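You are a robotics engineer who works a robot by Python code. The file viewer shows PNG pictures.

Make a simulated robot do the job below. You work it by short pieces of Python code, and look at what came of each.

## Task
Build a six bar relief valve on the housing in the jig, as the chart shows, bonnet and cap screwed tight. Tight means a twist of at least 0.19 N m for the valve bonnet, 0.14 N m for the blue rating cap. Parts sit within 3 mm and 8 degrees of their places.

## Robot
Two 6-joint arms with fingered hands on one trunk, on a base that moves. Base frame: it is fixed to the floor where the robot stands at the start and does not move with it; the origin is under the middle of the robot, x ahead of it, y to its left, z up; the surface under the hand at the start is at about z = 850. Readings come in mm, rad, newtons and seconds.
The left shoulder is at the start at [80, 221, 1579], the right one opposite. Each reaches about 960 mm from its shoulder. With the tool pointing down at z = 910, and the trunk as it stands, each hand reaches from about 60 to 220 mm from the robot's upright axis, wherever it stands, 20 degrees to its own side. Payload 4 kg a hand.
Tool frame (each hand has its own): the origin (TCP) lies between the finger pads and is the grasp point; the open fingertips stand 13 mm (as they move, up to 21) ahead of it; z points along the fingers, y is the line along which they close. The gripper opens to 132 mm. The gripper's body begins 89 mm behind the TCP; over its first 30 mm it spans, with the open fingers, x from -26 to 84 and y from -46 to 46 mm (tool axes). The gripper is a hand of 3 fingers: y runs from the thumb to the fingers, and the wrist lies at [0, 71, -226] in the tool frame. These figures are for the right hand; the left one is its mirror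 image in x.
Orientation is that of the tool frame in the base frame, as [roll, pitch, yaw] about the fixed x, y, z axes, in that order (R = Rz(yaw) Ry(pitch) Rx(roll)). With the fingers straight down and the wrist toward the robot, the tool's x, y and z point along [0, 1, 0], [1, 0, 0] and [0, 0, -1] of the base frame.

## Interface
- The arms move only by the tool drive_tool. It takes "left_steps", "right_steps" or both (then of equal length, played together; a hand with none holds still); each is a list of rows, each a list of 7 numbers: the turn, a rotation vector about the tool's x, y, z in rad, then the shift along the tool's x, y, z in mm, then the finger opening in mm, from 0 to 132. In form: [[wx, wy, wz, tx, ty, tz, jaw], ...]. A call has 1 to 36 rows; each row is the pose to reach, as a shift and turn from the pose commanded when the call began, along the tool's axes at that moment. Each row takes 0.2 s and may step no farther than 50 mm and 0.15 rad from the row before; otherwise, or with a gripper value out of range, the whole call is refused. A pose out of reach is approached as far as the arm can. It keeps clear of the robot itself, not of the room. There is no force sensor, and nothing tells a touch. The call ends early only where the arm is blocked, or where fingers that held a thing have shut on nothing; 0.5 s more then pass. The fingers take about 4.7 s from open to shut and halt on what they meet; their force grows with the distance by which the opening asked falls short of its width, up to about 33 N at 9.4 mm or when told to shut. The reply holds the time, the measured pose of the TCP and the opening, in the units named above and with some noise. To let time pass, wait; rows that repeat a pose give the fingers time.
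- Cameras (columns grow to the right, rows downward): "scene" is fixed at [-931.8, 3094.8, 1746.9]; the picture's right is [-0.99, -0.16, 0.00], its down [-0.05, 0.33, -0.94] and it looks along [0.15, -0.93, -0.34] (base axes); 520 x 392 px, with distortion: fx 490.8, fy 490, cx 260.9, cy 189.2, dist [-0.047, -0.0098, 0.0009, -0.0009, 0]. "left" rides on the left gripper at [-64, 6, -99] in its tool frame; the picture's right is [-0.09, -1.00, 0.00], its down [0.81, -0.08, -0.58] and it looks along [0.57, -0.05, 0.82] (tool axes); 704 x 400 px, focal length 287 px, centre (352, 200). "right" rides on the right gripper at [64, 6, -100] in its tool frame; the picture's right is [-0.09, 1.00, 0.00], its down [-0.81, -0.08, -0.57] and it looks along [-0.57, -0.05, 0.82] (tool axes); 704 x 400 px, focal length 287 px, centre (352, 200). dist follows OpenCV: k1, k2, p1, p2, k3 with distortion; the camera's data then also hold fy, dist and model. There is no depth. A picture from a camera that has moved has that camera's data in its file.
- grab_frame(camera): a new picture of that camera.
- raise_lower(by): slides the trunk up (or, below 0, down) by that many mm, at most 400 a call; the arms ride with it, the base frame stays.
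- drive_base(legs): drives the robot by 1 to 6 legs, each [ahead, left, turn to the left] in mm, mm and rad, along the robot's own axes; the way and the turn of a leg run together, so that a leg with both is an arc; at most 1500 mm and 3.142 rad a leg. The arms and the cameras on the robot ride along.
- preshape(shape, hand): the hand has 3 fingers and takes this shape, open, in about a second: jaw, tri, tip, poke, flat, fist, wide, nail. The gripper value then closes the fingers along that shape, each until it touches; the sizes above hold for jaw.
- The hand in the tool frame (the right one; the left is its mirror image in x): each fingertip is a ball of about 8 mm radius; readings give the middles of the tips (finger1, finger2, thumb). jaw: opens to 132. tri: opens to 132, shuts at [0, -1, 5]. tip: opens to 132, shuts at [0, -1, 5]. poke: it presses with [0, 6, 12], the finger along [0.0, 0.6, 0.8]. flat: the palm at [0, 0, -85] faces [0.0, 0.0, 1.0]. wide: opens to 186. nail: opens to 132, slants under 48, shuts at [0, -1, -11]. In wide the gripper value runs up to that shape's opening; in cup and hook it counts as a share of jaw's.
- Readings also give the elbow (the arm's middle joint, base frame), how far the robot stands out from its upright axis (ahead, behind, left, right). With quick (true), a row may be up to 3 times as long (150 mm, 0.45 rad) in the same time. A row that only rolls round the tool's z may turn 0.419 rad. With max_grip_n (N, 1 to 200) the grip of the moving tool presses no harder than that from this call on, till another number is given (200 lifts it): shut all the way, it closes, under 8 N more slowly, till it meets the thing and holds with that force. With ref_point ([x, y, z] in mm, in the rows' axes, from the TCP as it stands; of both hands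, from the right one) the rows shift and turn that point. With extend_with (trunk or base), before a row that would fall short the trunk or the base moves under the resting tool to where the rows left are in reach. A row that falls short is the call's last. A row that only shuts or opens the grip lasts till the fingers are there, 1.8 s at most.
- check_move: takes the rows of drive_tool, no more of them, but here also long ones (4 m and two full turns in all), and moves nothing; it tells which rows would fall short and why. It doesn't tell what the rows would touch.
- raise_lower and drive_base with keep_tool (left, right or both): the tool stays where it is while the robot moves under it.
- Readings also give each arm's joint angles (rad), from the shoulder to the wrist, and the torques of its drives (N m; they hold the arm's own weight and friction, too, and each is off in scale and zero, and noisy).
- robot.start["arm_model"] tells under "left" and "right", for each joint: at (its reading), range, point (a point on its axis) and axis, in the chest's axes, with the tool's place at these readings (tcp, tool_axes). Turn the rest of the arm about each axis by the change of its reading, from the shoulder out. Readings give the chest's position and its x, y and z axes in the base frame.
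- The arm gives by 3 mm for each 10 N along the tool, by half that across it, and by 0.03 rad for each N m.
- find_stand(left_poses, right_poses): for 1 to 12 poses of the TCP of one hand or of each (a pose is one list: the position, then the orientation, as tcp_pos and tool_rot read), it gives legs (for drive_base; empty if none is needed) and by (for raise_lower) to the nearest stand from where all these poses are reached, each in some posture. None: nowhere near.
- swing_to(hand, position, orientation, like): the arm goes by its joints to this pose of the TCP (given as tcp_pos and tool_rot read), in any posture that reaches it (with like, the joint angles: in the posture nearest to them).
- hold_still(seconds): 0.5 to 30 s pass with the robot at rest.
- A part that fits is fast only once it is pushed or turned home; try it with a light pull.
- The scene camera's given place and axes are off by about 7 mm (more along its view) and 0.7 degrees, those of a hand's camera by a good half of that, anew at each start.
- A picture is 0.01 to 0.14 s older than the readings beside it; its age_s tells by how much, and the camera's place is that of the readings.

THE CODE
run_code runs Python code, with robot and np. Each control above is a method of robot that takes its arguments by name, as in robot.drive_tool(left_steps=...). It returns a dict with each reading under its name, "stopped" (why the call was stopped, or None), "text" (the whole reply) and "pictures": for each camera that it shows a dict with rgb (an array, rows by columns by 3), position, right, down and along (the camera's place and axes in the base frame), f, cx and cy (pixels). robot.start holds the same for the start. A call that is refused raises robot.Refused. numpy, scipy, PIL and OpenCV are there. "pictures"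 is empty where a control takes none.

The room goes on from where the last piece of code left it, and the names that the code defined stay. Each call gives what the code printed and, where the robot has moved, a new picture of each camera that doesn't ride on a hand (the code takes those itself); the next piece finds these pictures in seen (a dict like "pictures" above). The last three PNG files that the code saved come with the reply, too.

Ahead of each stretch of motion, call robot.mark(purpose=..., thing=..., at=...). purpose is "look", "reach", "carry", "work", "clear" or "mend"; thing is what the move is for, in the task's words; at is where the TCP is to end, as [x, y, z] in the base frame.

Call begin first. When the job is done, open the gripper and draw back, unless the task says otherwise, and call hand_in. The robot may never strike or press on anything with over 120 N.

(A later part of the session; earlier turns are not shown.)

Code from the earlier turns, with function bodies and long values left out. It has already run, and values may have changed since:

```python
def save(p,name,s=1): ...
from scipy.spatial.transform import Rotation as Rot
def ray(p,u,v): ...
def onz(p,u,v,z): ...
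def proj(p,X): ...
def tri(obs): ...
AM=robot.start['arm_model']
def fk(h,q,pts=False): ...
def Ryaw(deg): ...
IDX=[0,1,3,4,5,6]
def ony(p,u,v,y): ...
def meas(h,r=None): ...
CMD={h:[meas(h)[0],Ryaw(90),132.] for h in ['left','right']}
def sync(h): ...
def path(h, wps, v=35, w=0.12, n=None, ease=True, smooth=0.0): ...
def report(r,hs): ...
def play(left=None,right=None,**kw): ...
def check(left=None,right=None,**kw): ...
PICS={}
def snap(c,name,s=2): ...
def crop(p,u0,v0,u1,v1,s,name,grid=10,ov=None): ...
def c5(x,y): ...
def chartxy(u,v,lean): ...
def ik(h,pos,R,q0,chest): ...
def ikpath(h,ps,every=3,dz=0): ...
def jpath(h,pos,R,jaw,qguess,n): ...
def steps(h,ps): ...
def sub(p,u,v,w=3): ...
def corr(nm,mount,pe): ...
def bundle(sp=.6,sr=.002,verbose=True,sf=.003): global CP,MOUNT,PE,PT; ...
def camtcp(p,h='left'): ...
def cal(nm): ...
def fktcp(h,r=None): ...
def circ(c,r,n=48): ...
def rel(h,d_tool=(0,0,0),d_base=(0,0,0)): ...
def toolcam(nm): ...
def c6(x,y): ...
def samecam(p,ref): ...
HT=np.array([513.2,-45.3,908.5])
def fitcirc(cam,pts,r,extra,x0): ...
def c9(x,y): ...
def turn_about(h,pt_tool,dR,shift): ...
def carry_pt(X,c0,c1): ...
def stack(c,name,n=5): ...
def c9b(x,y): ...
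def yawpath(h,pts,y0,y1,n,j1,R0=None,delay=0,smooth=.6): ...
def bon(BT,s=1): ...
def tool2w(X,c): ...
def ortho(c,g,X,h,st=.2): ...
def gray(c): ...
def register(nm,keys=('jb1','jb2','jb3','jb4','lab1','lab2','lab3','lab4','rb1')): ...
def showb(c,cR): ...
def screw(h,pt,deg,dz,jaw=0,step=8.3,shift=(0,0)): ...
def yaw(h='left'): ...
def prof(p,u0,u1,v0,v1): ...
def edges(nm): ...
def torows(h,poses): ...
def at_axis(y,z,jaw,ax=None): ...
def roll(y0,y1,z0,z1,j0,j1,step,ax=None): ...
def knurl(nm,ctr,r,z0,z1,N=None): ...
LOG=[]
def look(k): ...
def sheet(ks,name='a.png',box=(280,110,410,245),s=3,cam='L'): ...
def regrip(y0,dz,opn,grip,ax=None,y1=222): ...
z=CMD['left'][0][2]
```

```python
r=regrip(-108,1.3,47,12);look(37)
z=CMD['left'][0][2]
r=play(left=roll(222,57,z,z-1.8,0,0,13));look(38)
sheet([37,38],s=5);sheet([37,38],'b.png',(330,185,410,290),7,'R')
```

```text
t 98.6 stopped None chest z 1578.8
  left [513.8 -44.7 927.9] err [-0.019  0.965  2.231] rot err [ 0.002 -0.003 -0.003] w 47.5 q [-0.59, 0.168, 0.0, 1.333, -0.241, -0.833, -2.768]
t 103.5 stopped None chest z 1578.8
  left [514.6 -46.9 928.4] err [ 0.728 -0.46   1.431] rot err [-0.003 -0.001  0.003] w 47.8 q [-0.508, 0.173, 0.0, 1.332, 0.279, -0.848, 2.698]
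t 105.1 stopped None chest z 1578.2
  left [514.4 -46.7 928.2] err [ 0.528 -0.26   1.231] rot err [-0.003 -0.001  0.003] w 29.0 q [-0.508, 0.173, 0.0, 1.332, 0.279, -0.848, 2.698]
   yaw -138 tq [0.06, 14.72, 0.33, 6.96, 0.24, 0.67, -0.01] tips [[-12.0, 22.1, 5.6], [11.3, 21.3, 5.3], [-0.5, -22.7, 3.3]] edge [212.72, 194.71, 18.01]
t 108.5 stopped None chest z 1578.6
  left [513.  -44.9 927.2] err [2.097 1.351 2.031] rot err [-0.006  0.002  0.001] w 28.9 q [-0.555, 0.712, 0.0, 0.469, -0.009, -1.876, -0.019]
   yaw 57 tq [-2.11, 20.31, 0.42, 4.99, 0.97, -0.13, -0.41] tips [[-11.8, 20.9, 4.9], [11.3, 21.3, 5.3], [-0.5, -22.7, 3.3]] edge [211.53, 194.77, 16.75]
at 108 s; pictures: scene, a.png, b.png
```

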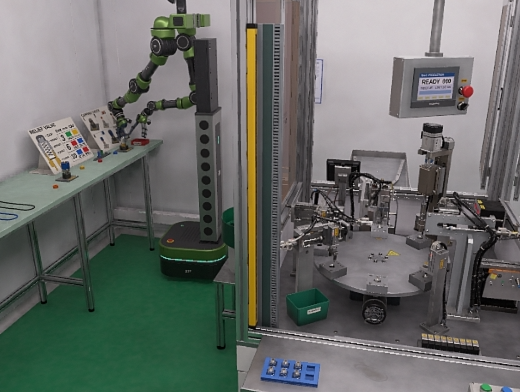

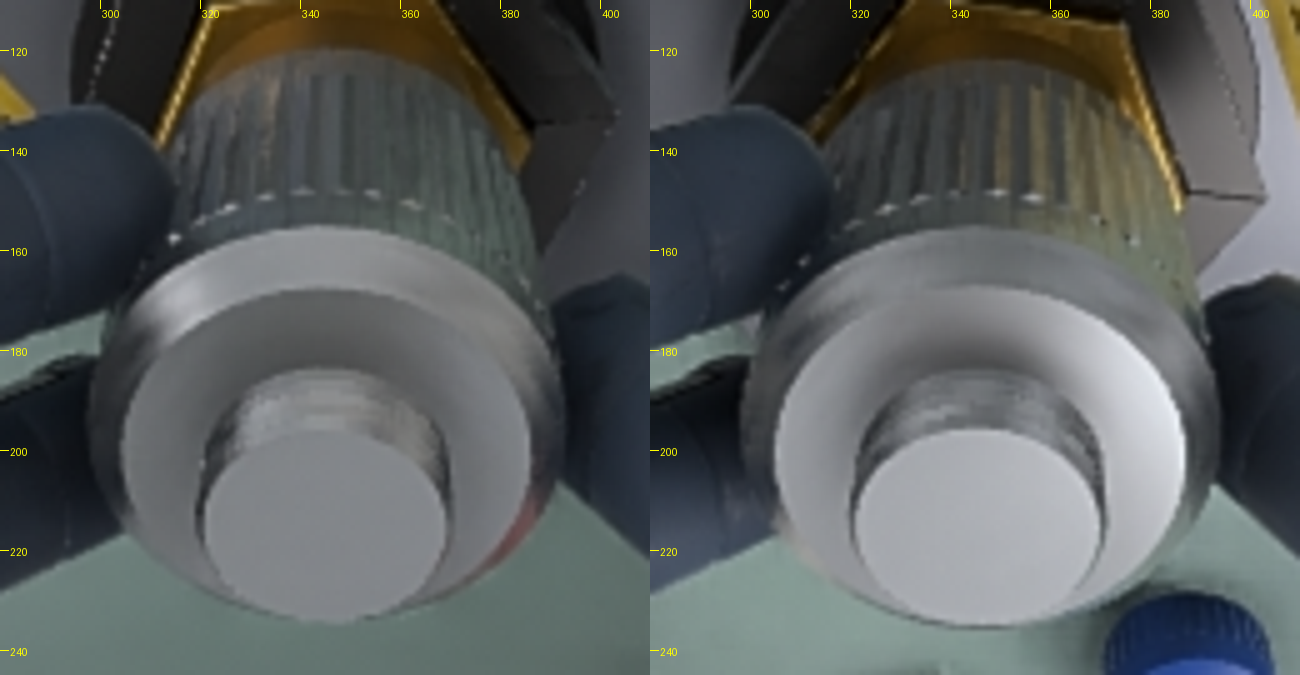

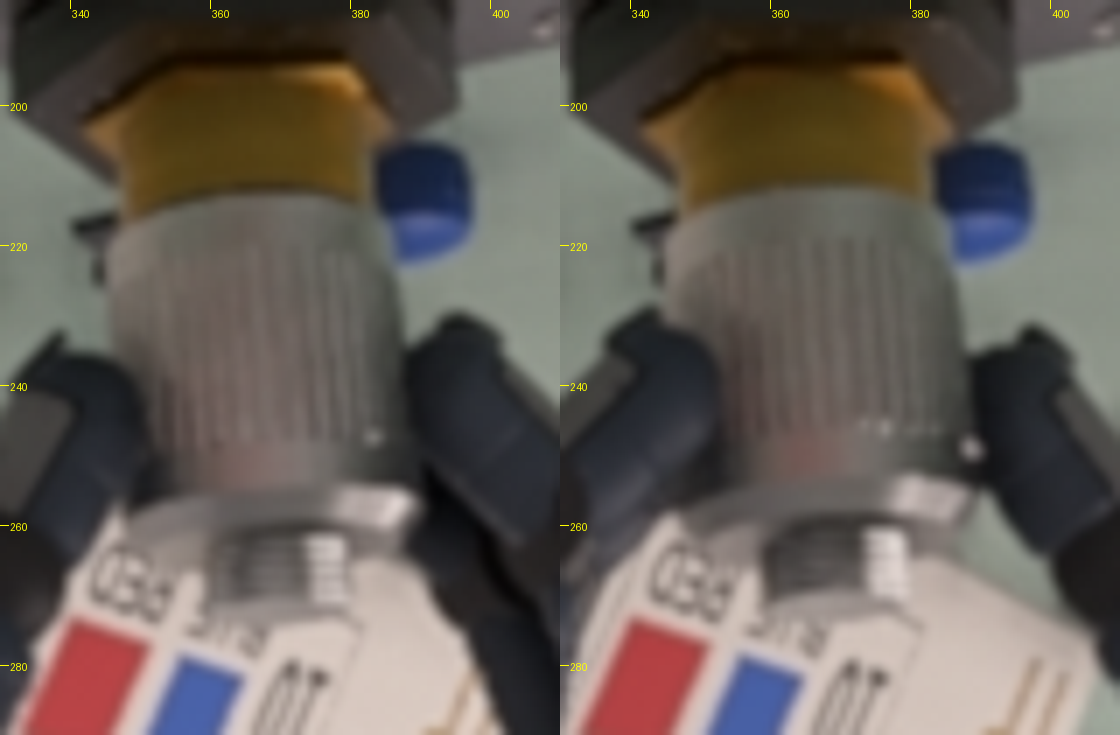

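```python
z=CMD['left'][0][2]
r=play(left=roll(57,-28,z,z-.3,0,0,12));look(39)
sheet([38,39],s=5);sheet([38,39],'b.png',(330,185,410,290),7,'R')
```

```text
t 110.7 stopped None chest z 1577.9
  left [513.1 -44.6 928.3] err [0.931 0.068 3.431] rot err [ 0.003  0.002 -0.   ] w 28.9 q [-0.688, 0.415, 0.0, 0.979, -0.682, -1.564, -1.307]
   yaw -28 tq [-1.05, 16.21, 0.49, 5.57, 0.07, -0.13, -0.13] tips [[-11.8, 20.9, 4.9], [11.3, 21.3, 5.3], [-0.5, -22.7, 3.3]] edge [211.47, 194.61, 16.86]
at 111 s; pictures: scene, a.png, b.png
```

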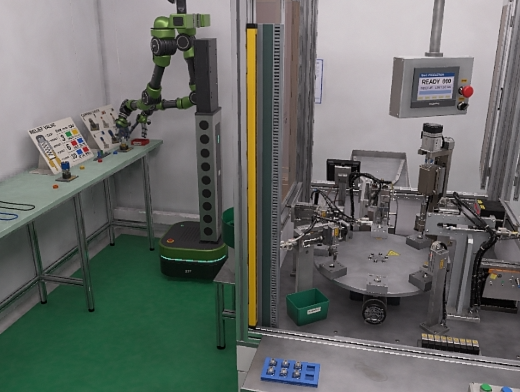

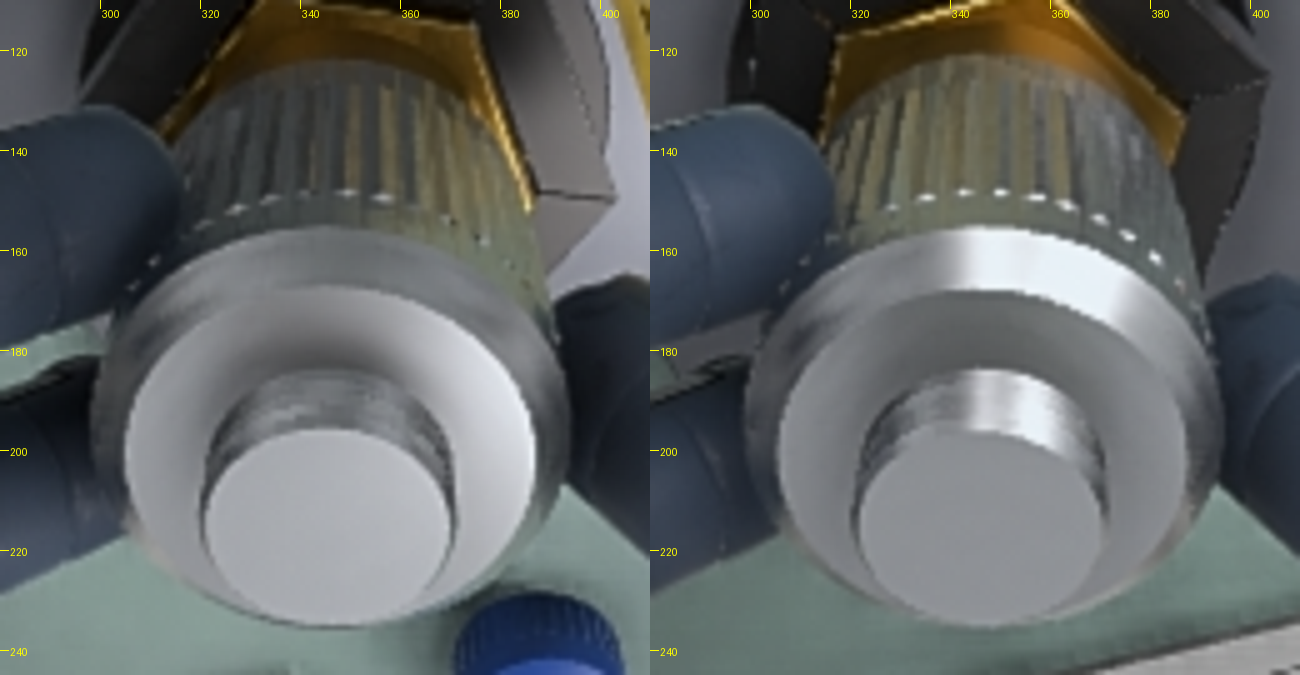

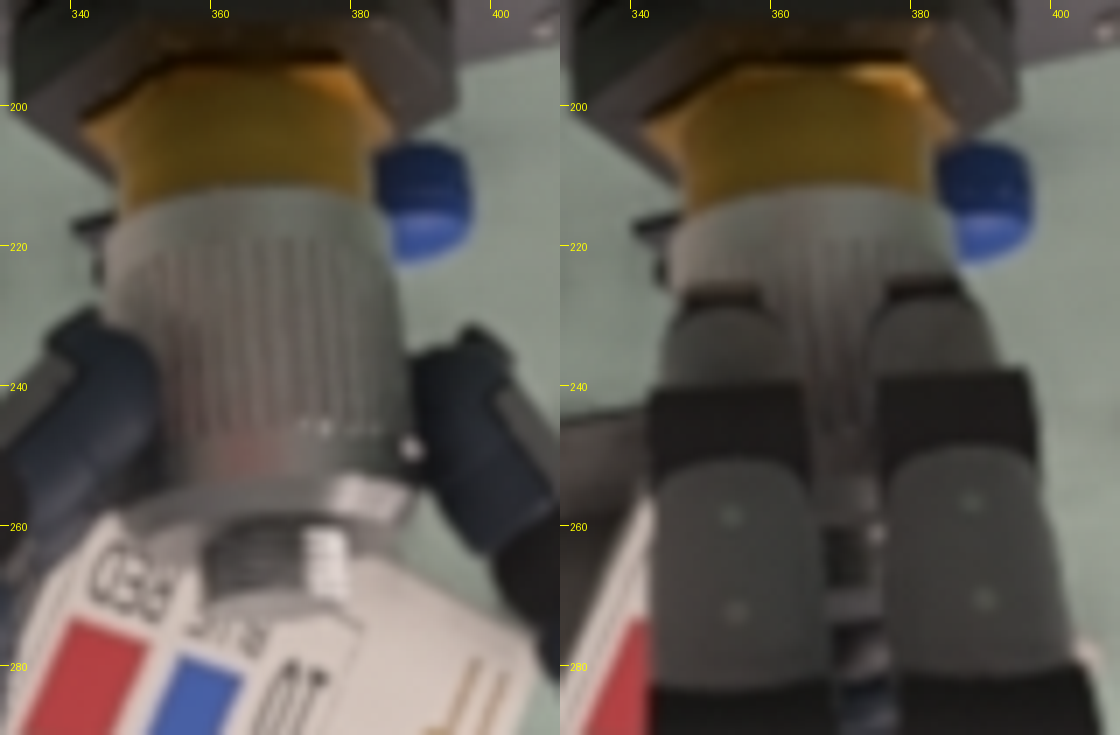

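```python
z=CMD['left'][0][2]
r=play(left=roll(-28,-111,z,z-.3,0,0,12));look(40)
sheet([39,40],s=5);sheet([39,40],'b.png',(330,185,410,290),7,'R')
```

```text
t 112.9 stopped None chest z 1578.2
  left [515.  -46.5 926.8] err [ 1.157 -0.76   2.231] rot err [ 0.003 -0.005  0.002] w 28.9 q [-0.585, 0.168, 0.0, 1.332, -0.199, -0.819, -2.84]
   yaw -111 tq [-0.16, 12.6, 0.25, 6.66, 0.47, 0.7, 0.17] tips [[-11.8, 20.9, 4.9], [11.3, 21.3, 5.3], [-0.5, -22.7, 3.3]] edge [210.87, 194.83, 16.04]
at 113 s; pictures: scene, a.png, b.png
```

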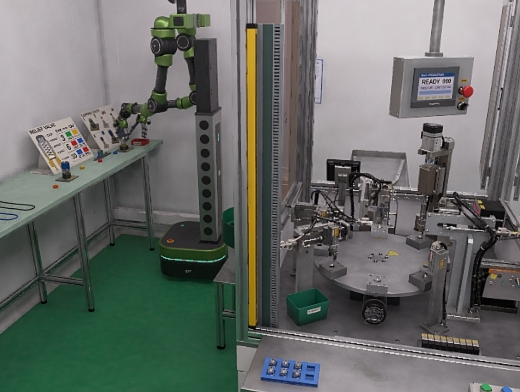

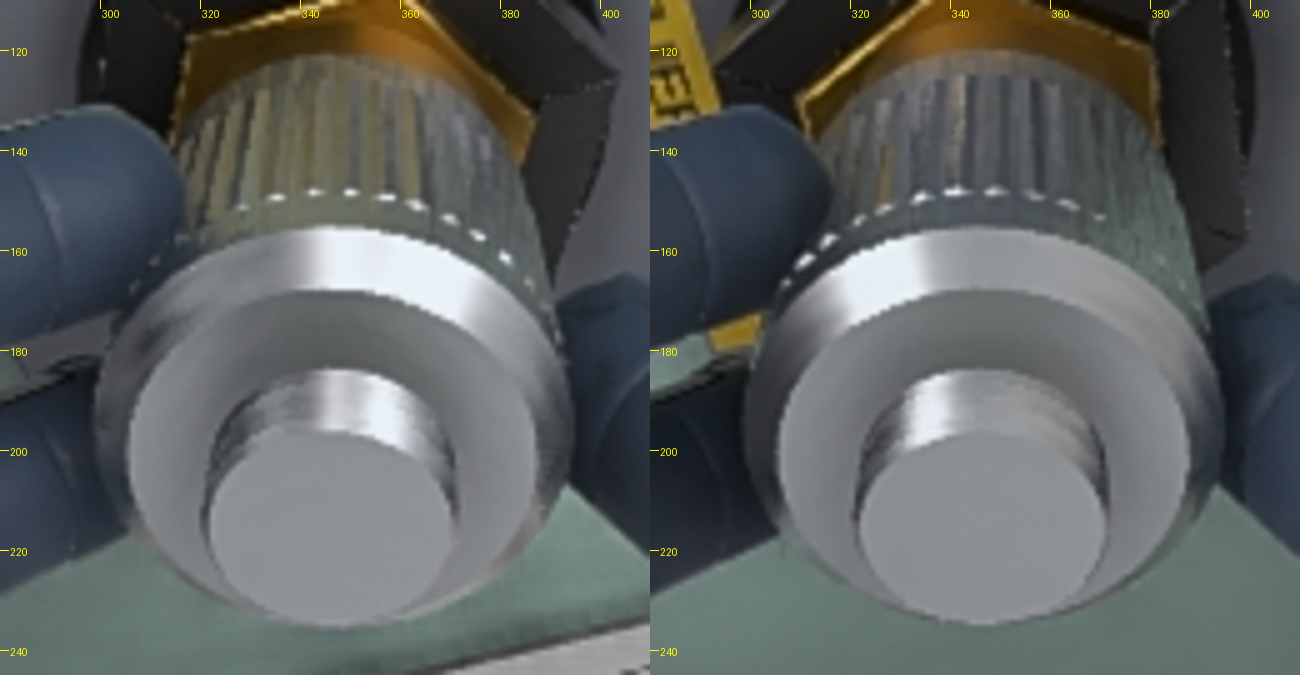

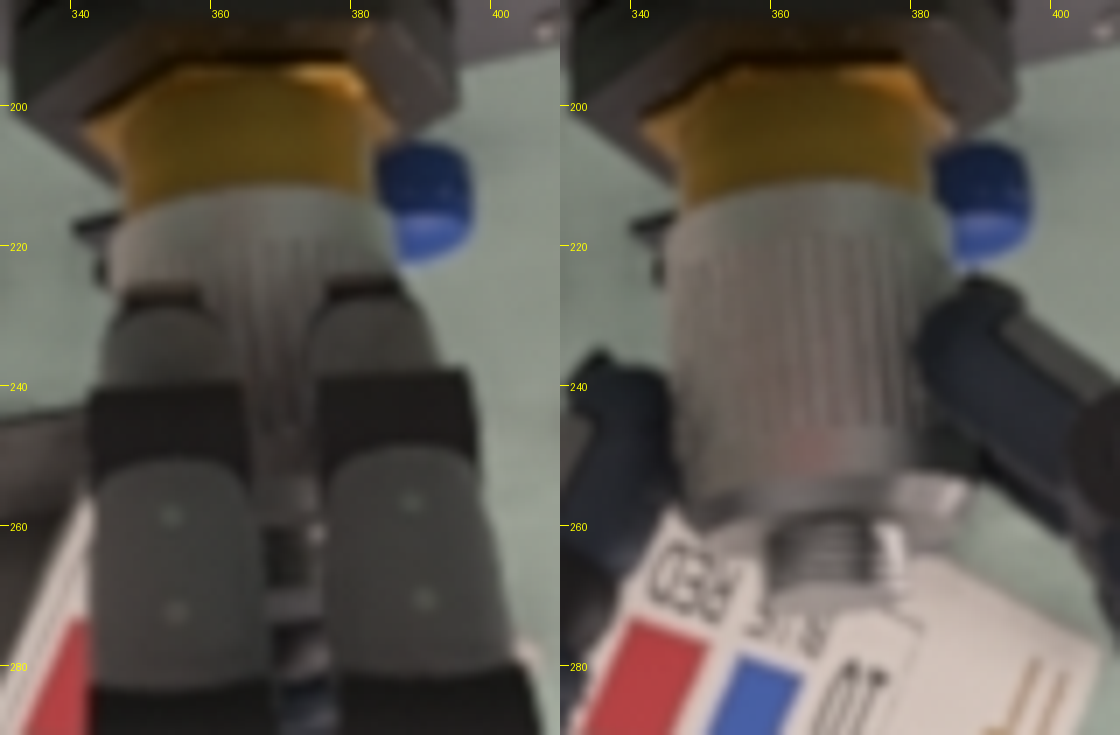

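```python
r=regrip(-111,1.3,47,12);look(41)
z=CMD['left'][0][2]
r=play(left=roll(222,147,z,z-1.2,0,0,11));look(42)
sheet([41,42],s=5);sheet([41,42],'b.png',(330,185,410,290),7,'R')
```

```text
t 114.1 stopped None chest z 1578.2
  left [513.9 -47.  926.1] err [ 0.057 -1.26   1.531] rot err [ 0.001 -0.006  0.002] w 47.4 q [-0.585, 0.166, 0.0, 1.33, -0.199, -0.815, -2.838]
t 118.9 stopped None chest z 1578.2
  left [514.9 -49.2 928.2] err [ 1.028 -2.76   2.331] rot err [-0.     0.001 -0.003] w 45.8 q [-0.508, 0.176, 0.0, 1.326, 0.284, -0.848, 2.691]
t 120.5 stopped None chest z 1579.1
  left [514.9 -49.2 927.9] err [ 1.028 -2.76   2.031] rot err [ 0.001 -0.    -0.003] w 26.8 q [-0.508, 0.176, 0.0, 1.325, 0.283, -0.85, 2.691]
   yaw -138 tq [0.21, 14.2, 0.16, 7.23, 0.24, 0.42, 0.06] tips [[-12.5, 23.4, 6.0], [12.0, 23.2, 4.8], [-0.9, -21.6, 4.0]] edge [211.18, 194.48, 16.7]
t 122.7 stopped None chest z 1577.8
  left [512.6 -47.8 927.1] err [ 0.099 -0.153  2.431] rot err [-0.004 -0.003 -0.006] w 26.6 q [-0.419, 0.403, 0.0, 1.0, 0.689, -1.541, 1.333]
   yaw 147 tq [-0.66, 18.9, 0.24, 6.32, 0.91, 0.27, -0.27] tips [[-12.5, 23.4, 6.0], [12.0, 23.2, 4.8], [-0.9, -21.6, 4.0]] edge [210.16, 194.84, 15.33]
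at 123 s; pictures: scene, a.png, b.png
```

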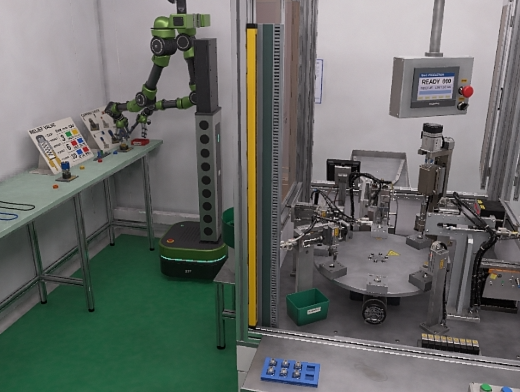

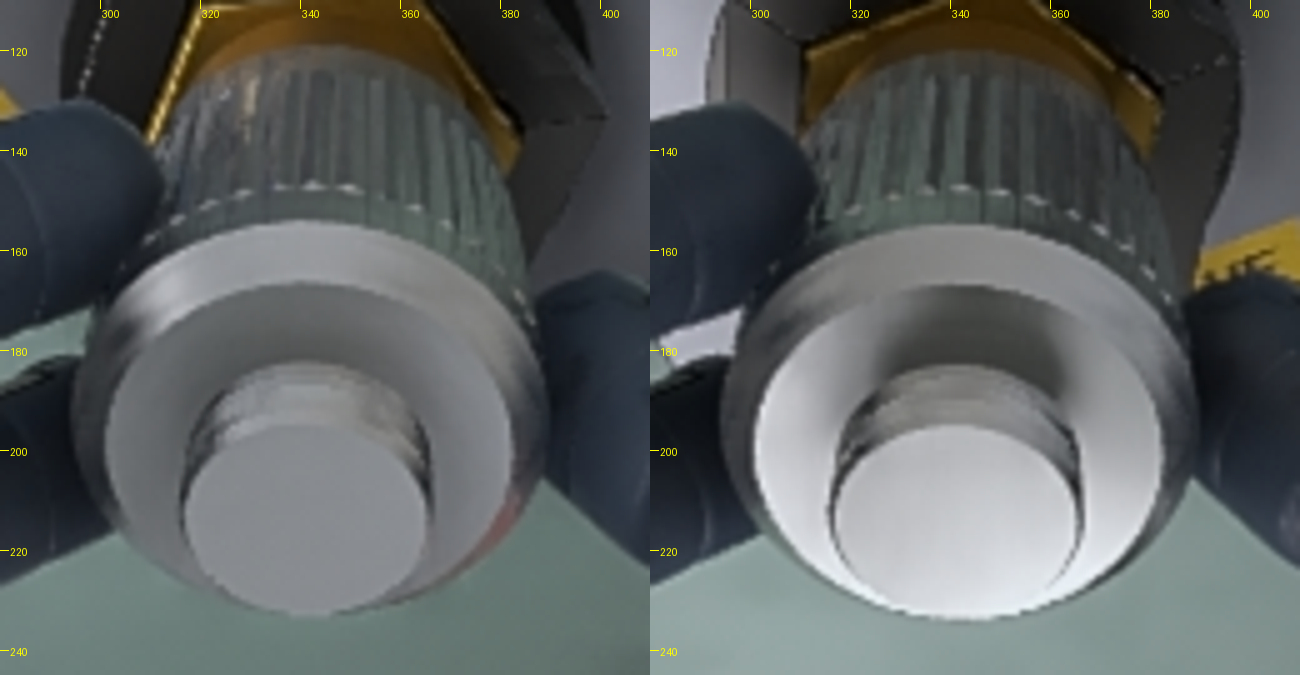

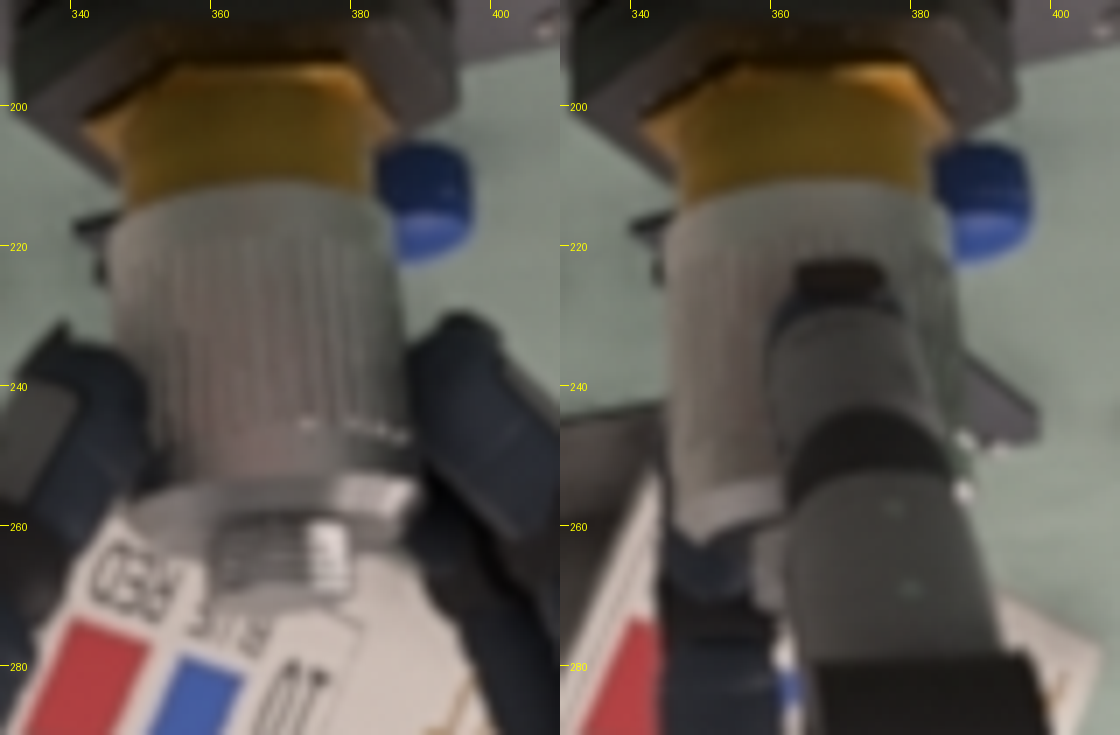

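```python
z=CMD['left'][0][2]
r=play(left=roll(147,73,z,z-.2,0,0,11));look(43)
sheet([42,43],s=5);sheet([42,43],'b.png',(330,185,410,290),7,'R')
```

```text
t 124.8 stopped None chest z 1578.4
  left [511.3 -47.7 927.7] err [ 0.311 -1.04   3.231] rot err [-0.004  0.004  0.003] w 26.6 q [-0.524, 0.71, 0.0, 0.466, 0.159, -1.859, 0.22]
   yaw 73 tq [1.29, 22.0, 0.08, 5.41, -0.69, 0.09, -0.07] tips [[-12.7, 19.8, 5.6], [12.0, 23.2, 4.8], [-0.6, -22.6, 3.8]] edge [210.95, 194.65, 16.29]
at 125 s; pictures: scene, a.png, b.png
```

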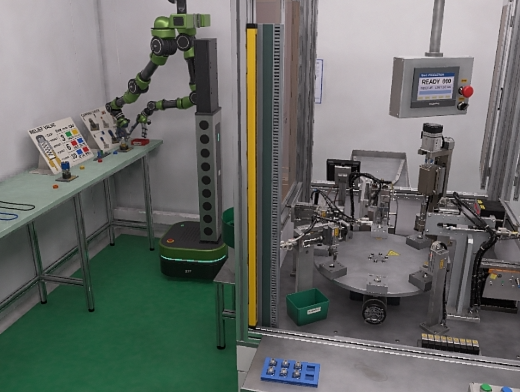

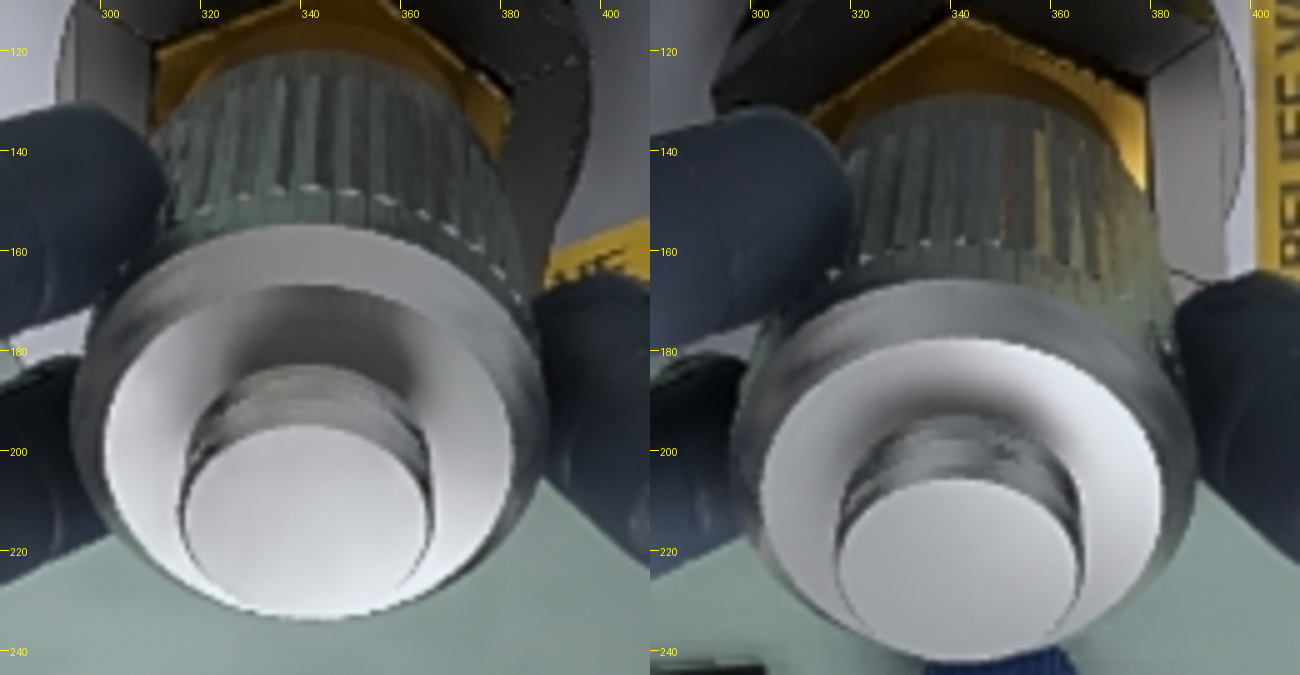

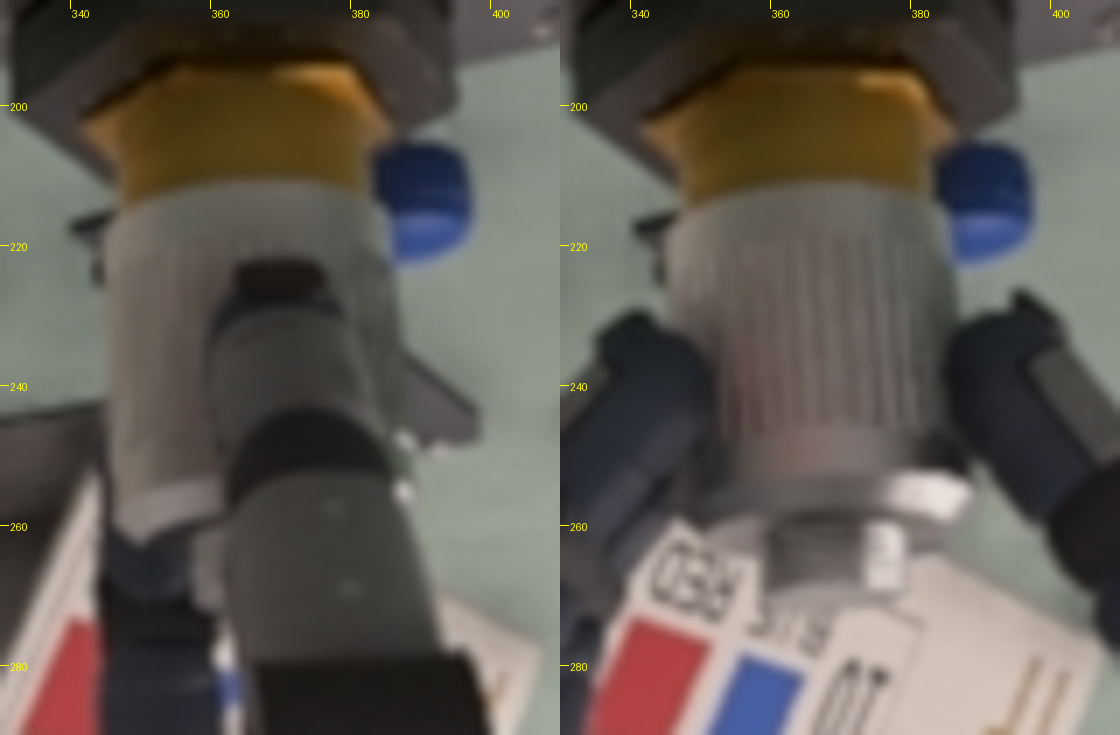

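```python
def jac(q,pt_tool=(0,0,5)):
    m=AM['left'];R=np.eye(3);t=np.zeros(3);A=[];Pp=[]
    for i in range(7):
        a=np.array(m['axis'][i]);p=np.array(m['point'][i])
        if np.linalg.norm(a)<.5: continue
        A.append(R@a);Pp.append(R@p+t)
        Ri=Rot.from_rotvec(a/np.linalg.norm(a)*(q[i]-m['at'][i])).as_matrix();t=t+R@(p-Ri@p);R=R@Ri
    T,RR=fk('left',q);X=T+RR@np.array(pt_tool,float)
    return np.array([np.r_[np.cross(a,X-p)/1000,a] for a,p in zip(A,Pp)]),np.array(A),np.array(Pp),T,RR
def gravreg(q):
    J,A,Pp,T,RR=jac(q);up=np.array([0,0,1.]);cols=[]
    def mass(X,upto): return [A[i]@np.cross((X-Pp[i])/1000,up) if i<=upto else 0 for i in range(6)]
    def mom(v,upto): return [A[i]@np.cross(v,up) if i<=upto else 0 for i in range(6)]
    cols=[mass(Pp[2],1),mass(Pp[4],2),mom(RR[:,0],5),mom(RR[:,1],5),mom(RR[:,2],5)]
    return np.c_[np.array(cols).T,np.eye(6)]
FREE=[(robot.start['left_joint angles'],robot.start['left_joint torques']),([0.077,-0.049,0,1.834,-0.681,-1.442,-1.649],[0.12,9.63,0.4,6.69,-0.41,0.2,0.1]),([-0.508,0.173,0,1.34,0.281,-0.857,2.697],[0.19,14.34,0.46,7.07,0.19,0.42,0.02])]
sig=np.array([.4,.5,.25,.08,.08,.04])
Y=np.concatenate([gravreg(q)/sig[:,None] for q,_ in FREE]);b_=np.concatenate([np.array(t)[IDX]/sig for _,t in FREE])
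pri=np.c_[np.zeros((6,5)),np.diag(1/(2*sig))]
GP=np.linalg.lstsq(np.r_[Y,pri],np.r_[b_,np.zeros(6)],rcond=None)[0];print(GP,(Y@GP-b_).round(1))
def wrench(q,t,pt=(0.9,1.2,5)):
    J=jac(q,pt)[0];d=np.array(t)[IDX]-gravreg(q)@GP
    Aa=np.r_[J/sig[:,None],np.diag([.05,.05,.05,12,12,.5])]
    w=np.linalg.lstsq(Aa,np.r_[d/sig,np.zeros(6)],rcond=None)[0];return w,np.sqrt(np.linalg.inv(Aa.T@Aa)[5,5])
for k,y,q,t in LOG: print(k,round(y),*wrench(q,t,(5,1.5,5) if k==43 else (0.9,1.2,5)))
```

```text
[34.888 20.01  -0.042 -0.486  0.978  0.323  1.187 -0.292  0.058 -0.049  0.045] [-1.2  0.2  0.1 -0.1 -0.2  0.2  0.5 -0.3  0.6  0.1  0.5 -0.4  0.4 -0.5 -0.4 -0.2 -0.1 -0.1]
30 -138 [ 1.364 -1.413 -0.304 -0.005  0.022 -0.016] 0.06898186689042618
31 107 [ 1.572 -2.226 -4.845  0.004  0.012 -0.11 ] 0.05815337223481569
32 2 [-0.77  -2.32  -1.814  0.01  -0.029 -0.14 ] 0.057672238904259175
33 -103 [ 1.017  0.239 -2.784 -0.067 -0.002 -0.182] 0.06861005222174421
34 -138 [ 1.555 -1.486 -1.105  0.005 -0.016  0.022] 0.0689151286790283
35 57 [-0.838 -1.924 -2.493  0.039 -0.031  0.001] 0.06010683453243611
36 -108 [-0.904 -0.055 -1.584 -0.025 -0.03  -0.116] 0.0702243646322215
37 -138 [ 1.128 -1.166 -1.031  0.008  0.003 -0.027] 0.06930476062870121
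38 57 [-1.47  -3.826 -3.269  0.03  -0.023 -0.097] 0.05986729028421812
39 -28 [-1.46  -1.213 -1.978  0.017 -0.037 -0.13 ] 0.05617350142509328
40 -111 [ 0.088 -2.346 -2.486 -0.065 -0.011 -0.108] 0.0712616764724043
41 -138 [-0.292 -0.125  0.684 -0.    -0.008  0.025] 0.06892013856193807
42 147 [ 1.122 -2.762 -1.529  0.011  0.012 -0.085] 0.05581011232156236
43 73 [ 3.232  1.476 -2.568  0.018 -0.008 -0.402] 0.05957373425805616
at 125 s; pictures: none, as the robot has not moved
```

```python
z=CMD['left'][0][2]
r=play(left=[at_axis(y,z,0) for y in (72,68,63,59)],max_grip_n=17);look(44)
print(wrench(*LOG[-1][2:],(5,1.5,5)))
sheet([43,44],s=5);sheet([43,44],'b.png',(330,185,410,290),8,'R')
for k in (43,44):
    a=PICS['R%d'%k]['rgb'][222:232,354:380].astype(float).mean((0,2));a-=np.convolve(np.pad(a,2,'edge'),np.ones(5)/5,'valid');print(a.round())
```

```text
t 126.2 stopped None chest z 1577.7
  left [510.9 -45.5 925.5] err [-0.008  0.803  1.031] rot err [-0.003  0.001  0.01 ] w 26.7 q [-0.552, 0.719, 0.0, 0.45, 0.014, -1.866, 0.019]
   yaw 59 tq [-1.9, 22.88, 0.22, 6.43, 0.61, 0.08, -0.68] tips [[-12.2, 21.3, 4.2], [12.1, 21.8, 4.7], [-0.9, -20.8, 4.3]] edge [210.47, 194.73, 15.74]
(array([ 0.571, -3.986, -0.375,  0.013, -0.015, -0.525]), np.float64(0.05979046892531687))
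[ 1. -0. -2. -1.  2. -1. -1.  3. -2. -4.  5.  3. -6.  0.  5. -0. -4. -1.  4. -0. -5.  5.  2. -6.  2.  0.]
[-0. -1. -1.  1.  1. -1. -0.  3. -3. -3.  6.  1. -6.  1.  6. -1. -4. -0.  5. -1. -5.  4.  2. -5.  1.  1.]
at 126 s; pictures: scene, a.png, b.png
```

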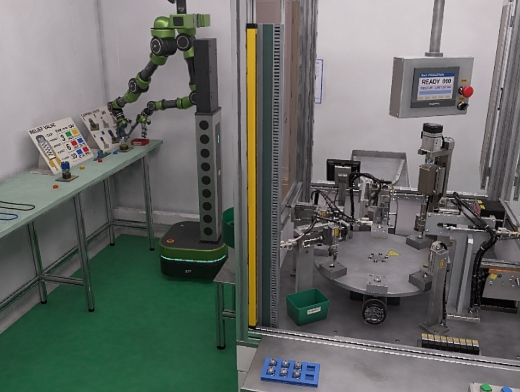

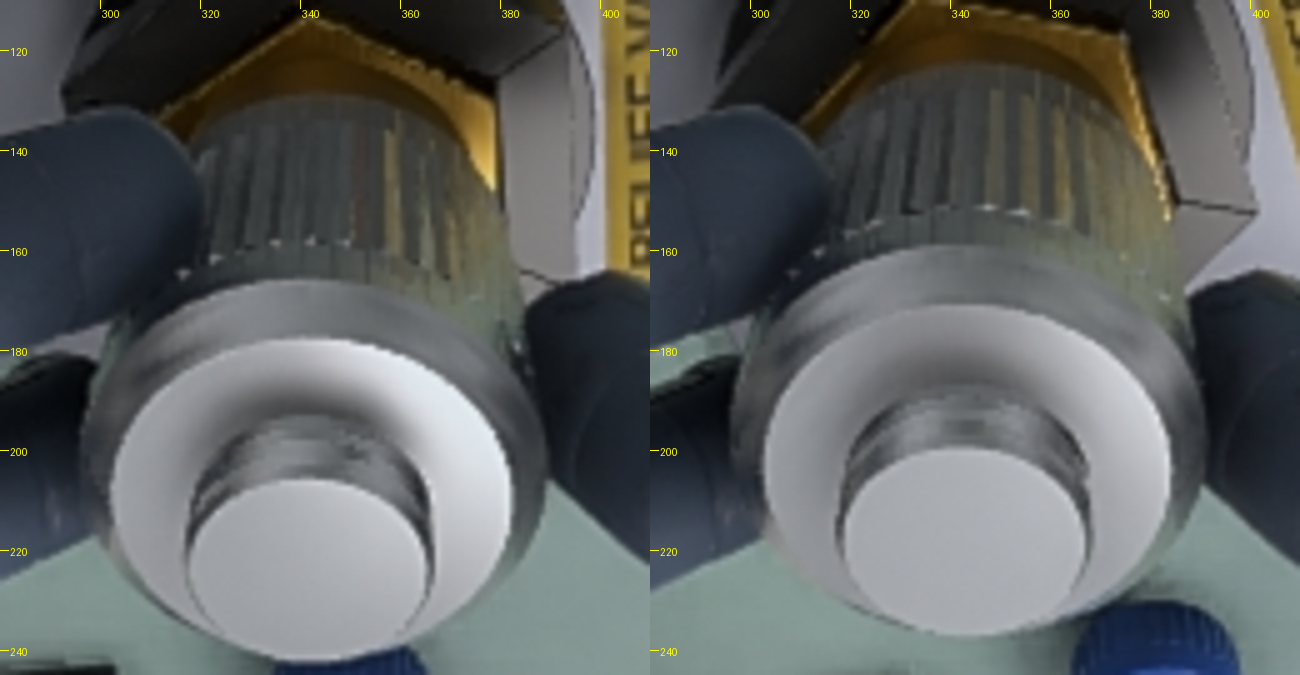

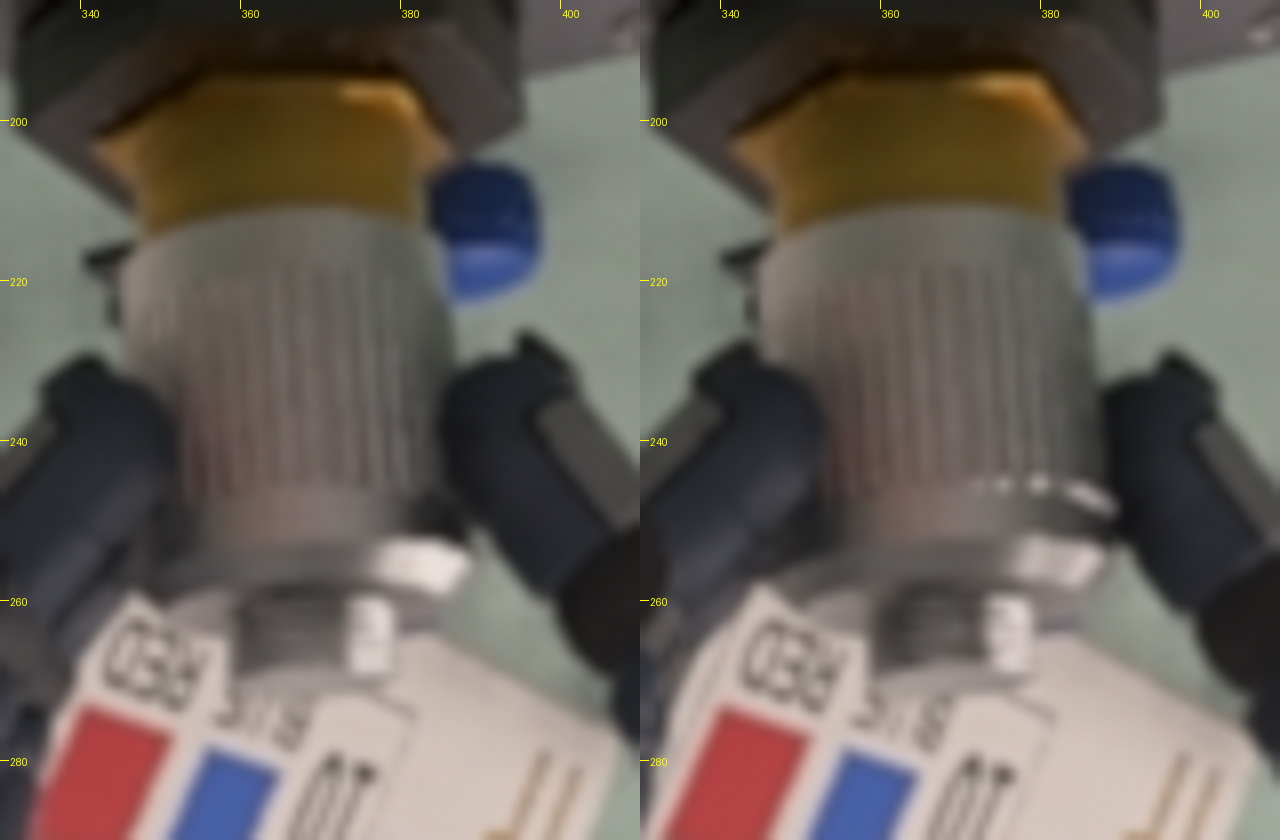

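```python
CT=PT['bluecap'].copy()
def capov(X,s=1): return [(circ(X,11.8),'cyan'),(circ(X-[0,0,2*s],13.5),'red'),(circ(X-[0,0,13*s],13.5),'lime')]
crop(CP['L8'],470,55,560,130,9,'c.png',ov=capov(CT))
Rc=Ryaw(180);gc=CT-Rc@[0.8,1.6,1]
p0=CMD['left'][0];OFF=np.array([1,0,1.5])
xo=CMD['left'][1][:,0]
ps=yawpath('left',[p0+xo*38+[0,0,2],gc-OFF+[2,-25,45],gc-OFF+[0,0,20]],59,180,17,41,delay=2)
ps=[(p,R,48 if i<8 else 41) for i,(p,R,j) in enumerate(ps)]
ps=[(p0+xo*d+[0,0,d/19],CMD['left'][1],48) for d in (8,24)]
sv=CMD['left'];CMD['left']=[p0+xo*36+[0,0,2],sv[1],48]
ps+=[tuple(CMD['left'])]+yawpath('left',[gc-OFF+[3,-25,42],gc-OFF+[0,0,20]],59,180,16,41);CMD['left']=sv
steps('left',ps);ikpath('left',ps,2)
for p,R,j in ps[:9]:
    pts=[p+R@np.array(v,float) for v in ([12,j/2+8,5],[-12,j/2+8,5],[0,-j/2-9,4],[14,j/2+25,-18],[-14,j/2+25,-18],[0,-j/2-25,-18])]
    print([round(np.linalg.norm((x-HT)[:2])) for x in pts])
r=check(left=ps+[(gc-OFF,Rc,41)])
if 'every row is in reach' in r['text']:
    robot.mark(purpose='clear',thing='valve bonnet',at=ps[2][0].round(1).tolist())
    play(left=[(p0,CMD['left'][1],48)])
    robot.mark(purpose='reach',thing='blue rating cap',at=gc.round(1).tolist())
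    r=play(left=ps);print(r['left_fingertips'])
    FREE.append((r['left_joint angles'],r['left_joint torques']))
    L45=stack('left','L45');c=cal('L45');save(L45,'l.png',2)
    T,R=L45['left_pose'];print(T,gc+[0,0,20],R.T@(CT-T))
    crop(c,260,90,450,240,7,'a.png',ov=capov(CT))
```

```text
max step 16.022145339318254 0.14078989299420955 19
0 [515. -39. 925.] [-0.54  0.73  0.42  0.   -1.85 -0.  ] 0.0
2 [529. -15. 926.] [-0.49  0.73  0.43 -0.03 -1.86 -0.05] 0.0
4 [530.  -8. 923.] [-0.45  0.72  0.43  0.08 -1.85  0.12] 0.0
6 [532.   3. 918.] [-0.4   0.68  0.5   0.23 -1.84  0.34] 0.0
8 [533.  13. 913.] [-0.35  0.61  0.6   0.38 -1.81  0.56] 0.0
10 [534.  23. 908.] [-0.31  0.54  0.71  0.5  -1.75  0.78] 0.0
12 [535.  33. 902.] [-0.27  0.47  0.81  0.6  -1.66  1.  ] 0.0
14 [534.  42. 895.] [-0.23  0.4   0.91  0.67 -1.53  1.21] 0.0
16 [533.  51. 888.] [-0.21  0.32  1.    0.72 -1.38  1.41] 0.0
18 [533.  58. 882.] [-0.2   0.27  1.05  0.73 -1.26  1.57] 0.0
[35, 31, 35, 52, 48, 51]
[46, 32, 41, 60, 48, 55]
[55, 38, 48, 68, 52, 61]
[58, 40, 49, 70, 54, 61]
[64, 46, 50, 76, 59, 61]
[70, 53, 51, 83, 66, 60]
[77, 60, 51, 90, 73, 58]
[83, 67, 52, 97, 81, 56]
[90, 75, 52, 104, 89, 54]
every row is in reach
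left fingertips at the last pose, as now bent (base frame): [[546.0, 78.0, 859.0], [522.0, 79.0, 859.0], [534.0, 36.0, 860.0]]
t 127.4 stopped None chest z 1578.2
  left [512.8 -47.5 926.8] err [ 1.892 -1.197  2.331] rot err [ 0.001 -0.004 -0.004] w 47.9 q [-0.555, 0.721, 0.0, 0.45, 0.005, -1.862, 0.012]
t 131.7 stopped None chest z 1579.8
  left [532.2  57.9 883.1] err [-0.381  0.263  1.175] rot err [ 0.003 -0.003 -0.004] w 41.1 q [-0.202, 0.271, 0.0, 1.061, 0.721, -1.257, 1.564]
[[-12.0, 29.1, 5.3], [12.0, 28.5, 6.2], [0.8, -29.6, 4.1]]
[532.379  58.485 884.195] [533.581  57.637 883.425] [-0.334  0.697 21.773]
at 132 s; pictures: scene, c.png, l.png, a.png
```

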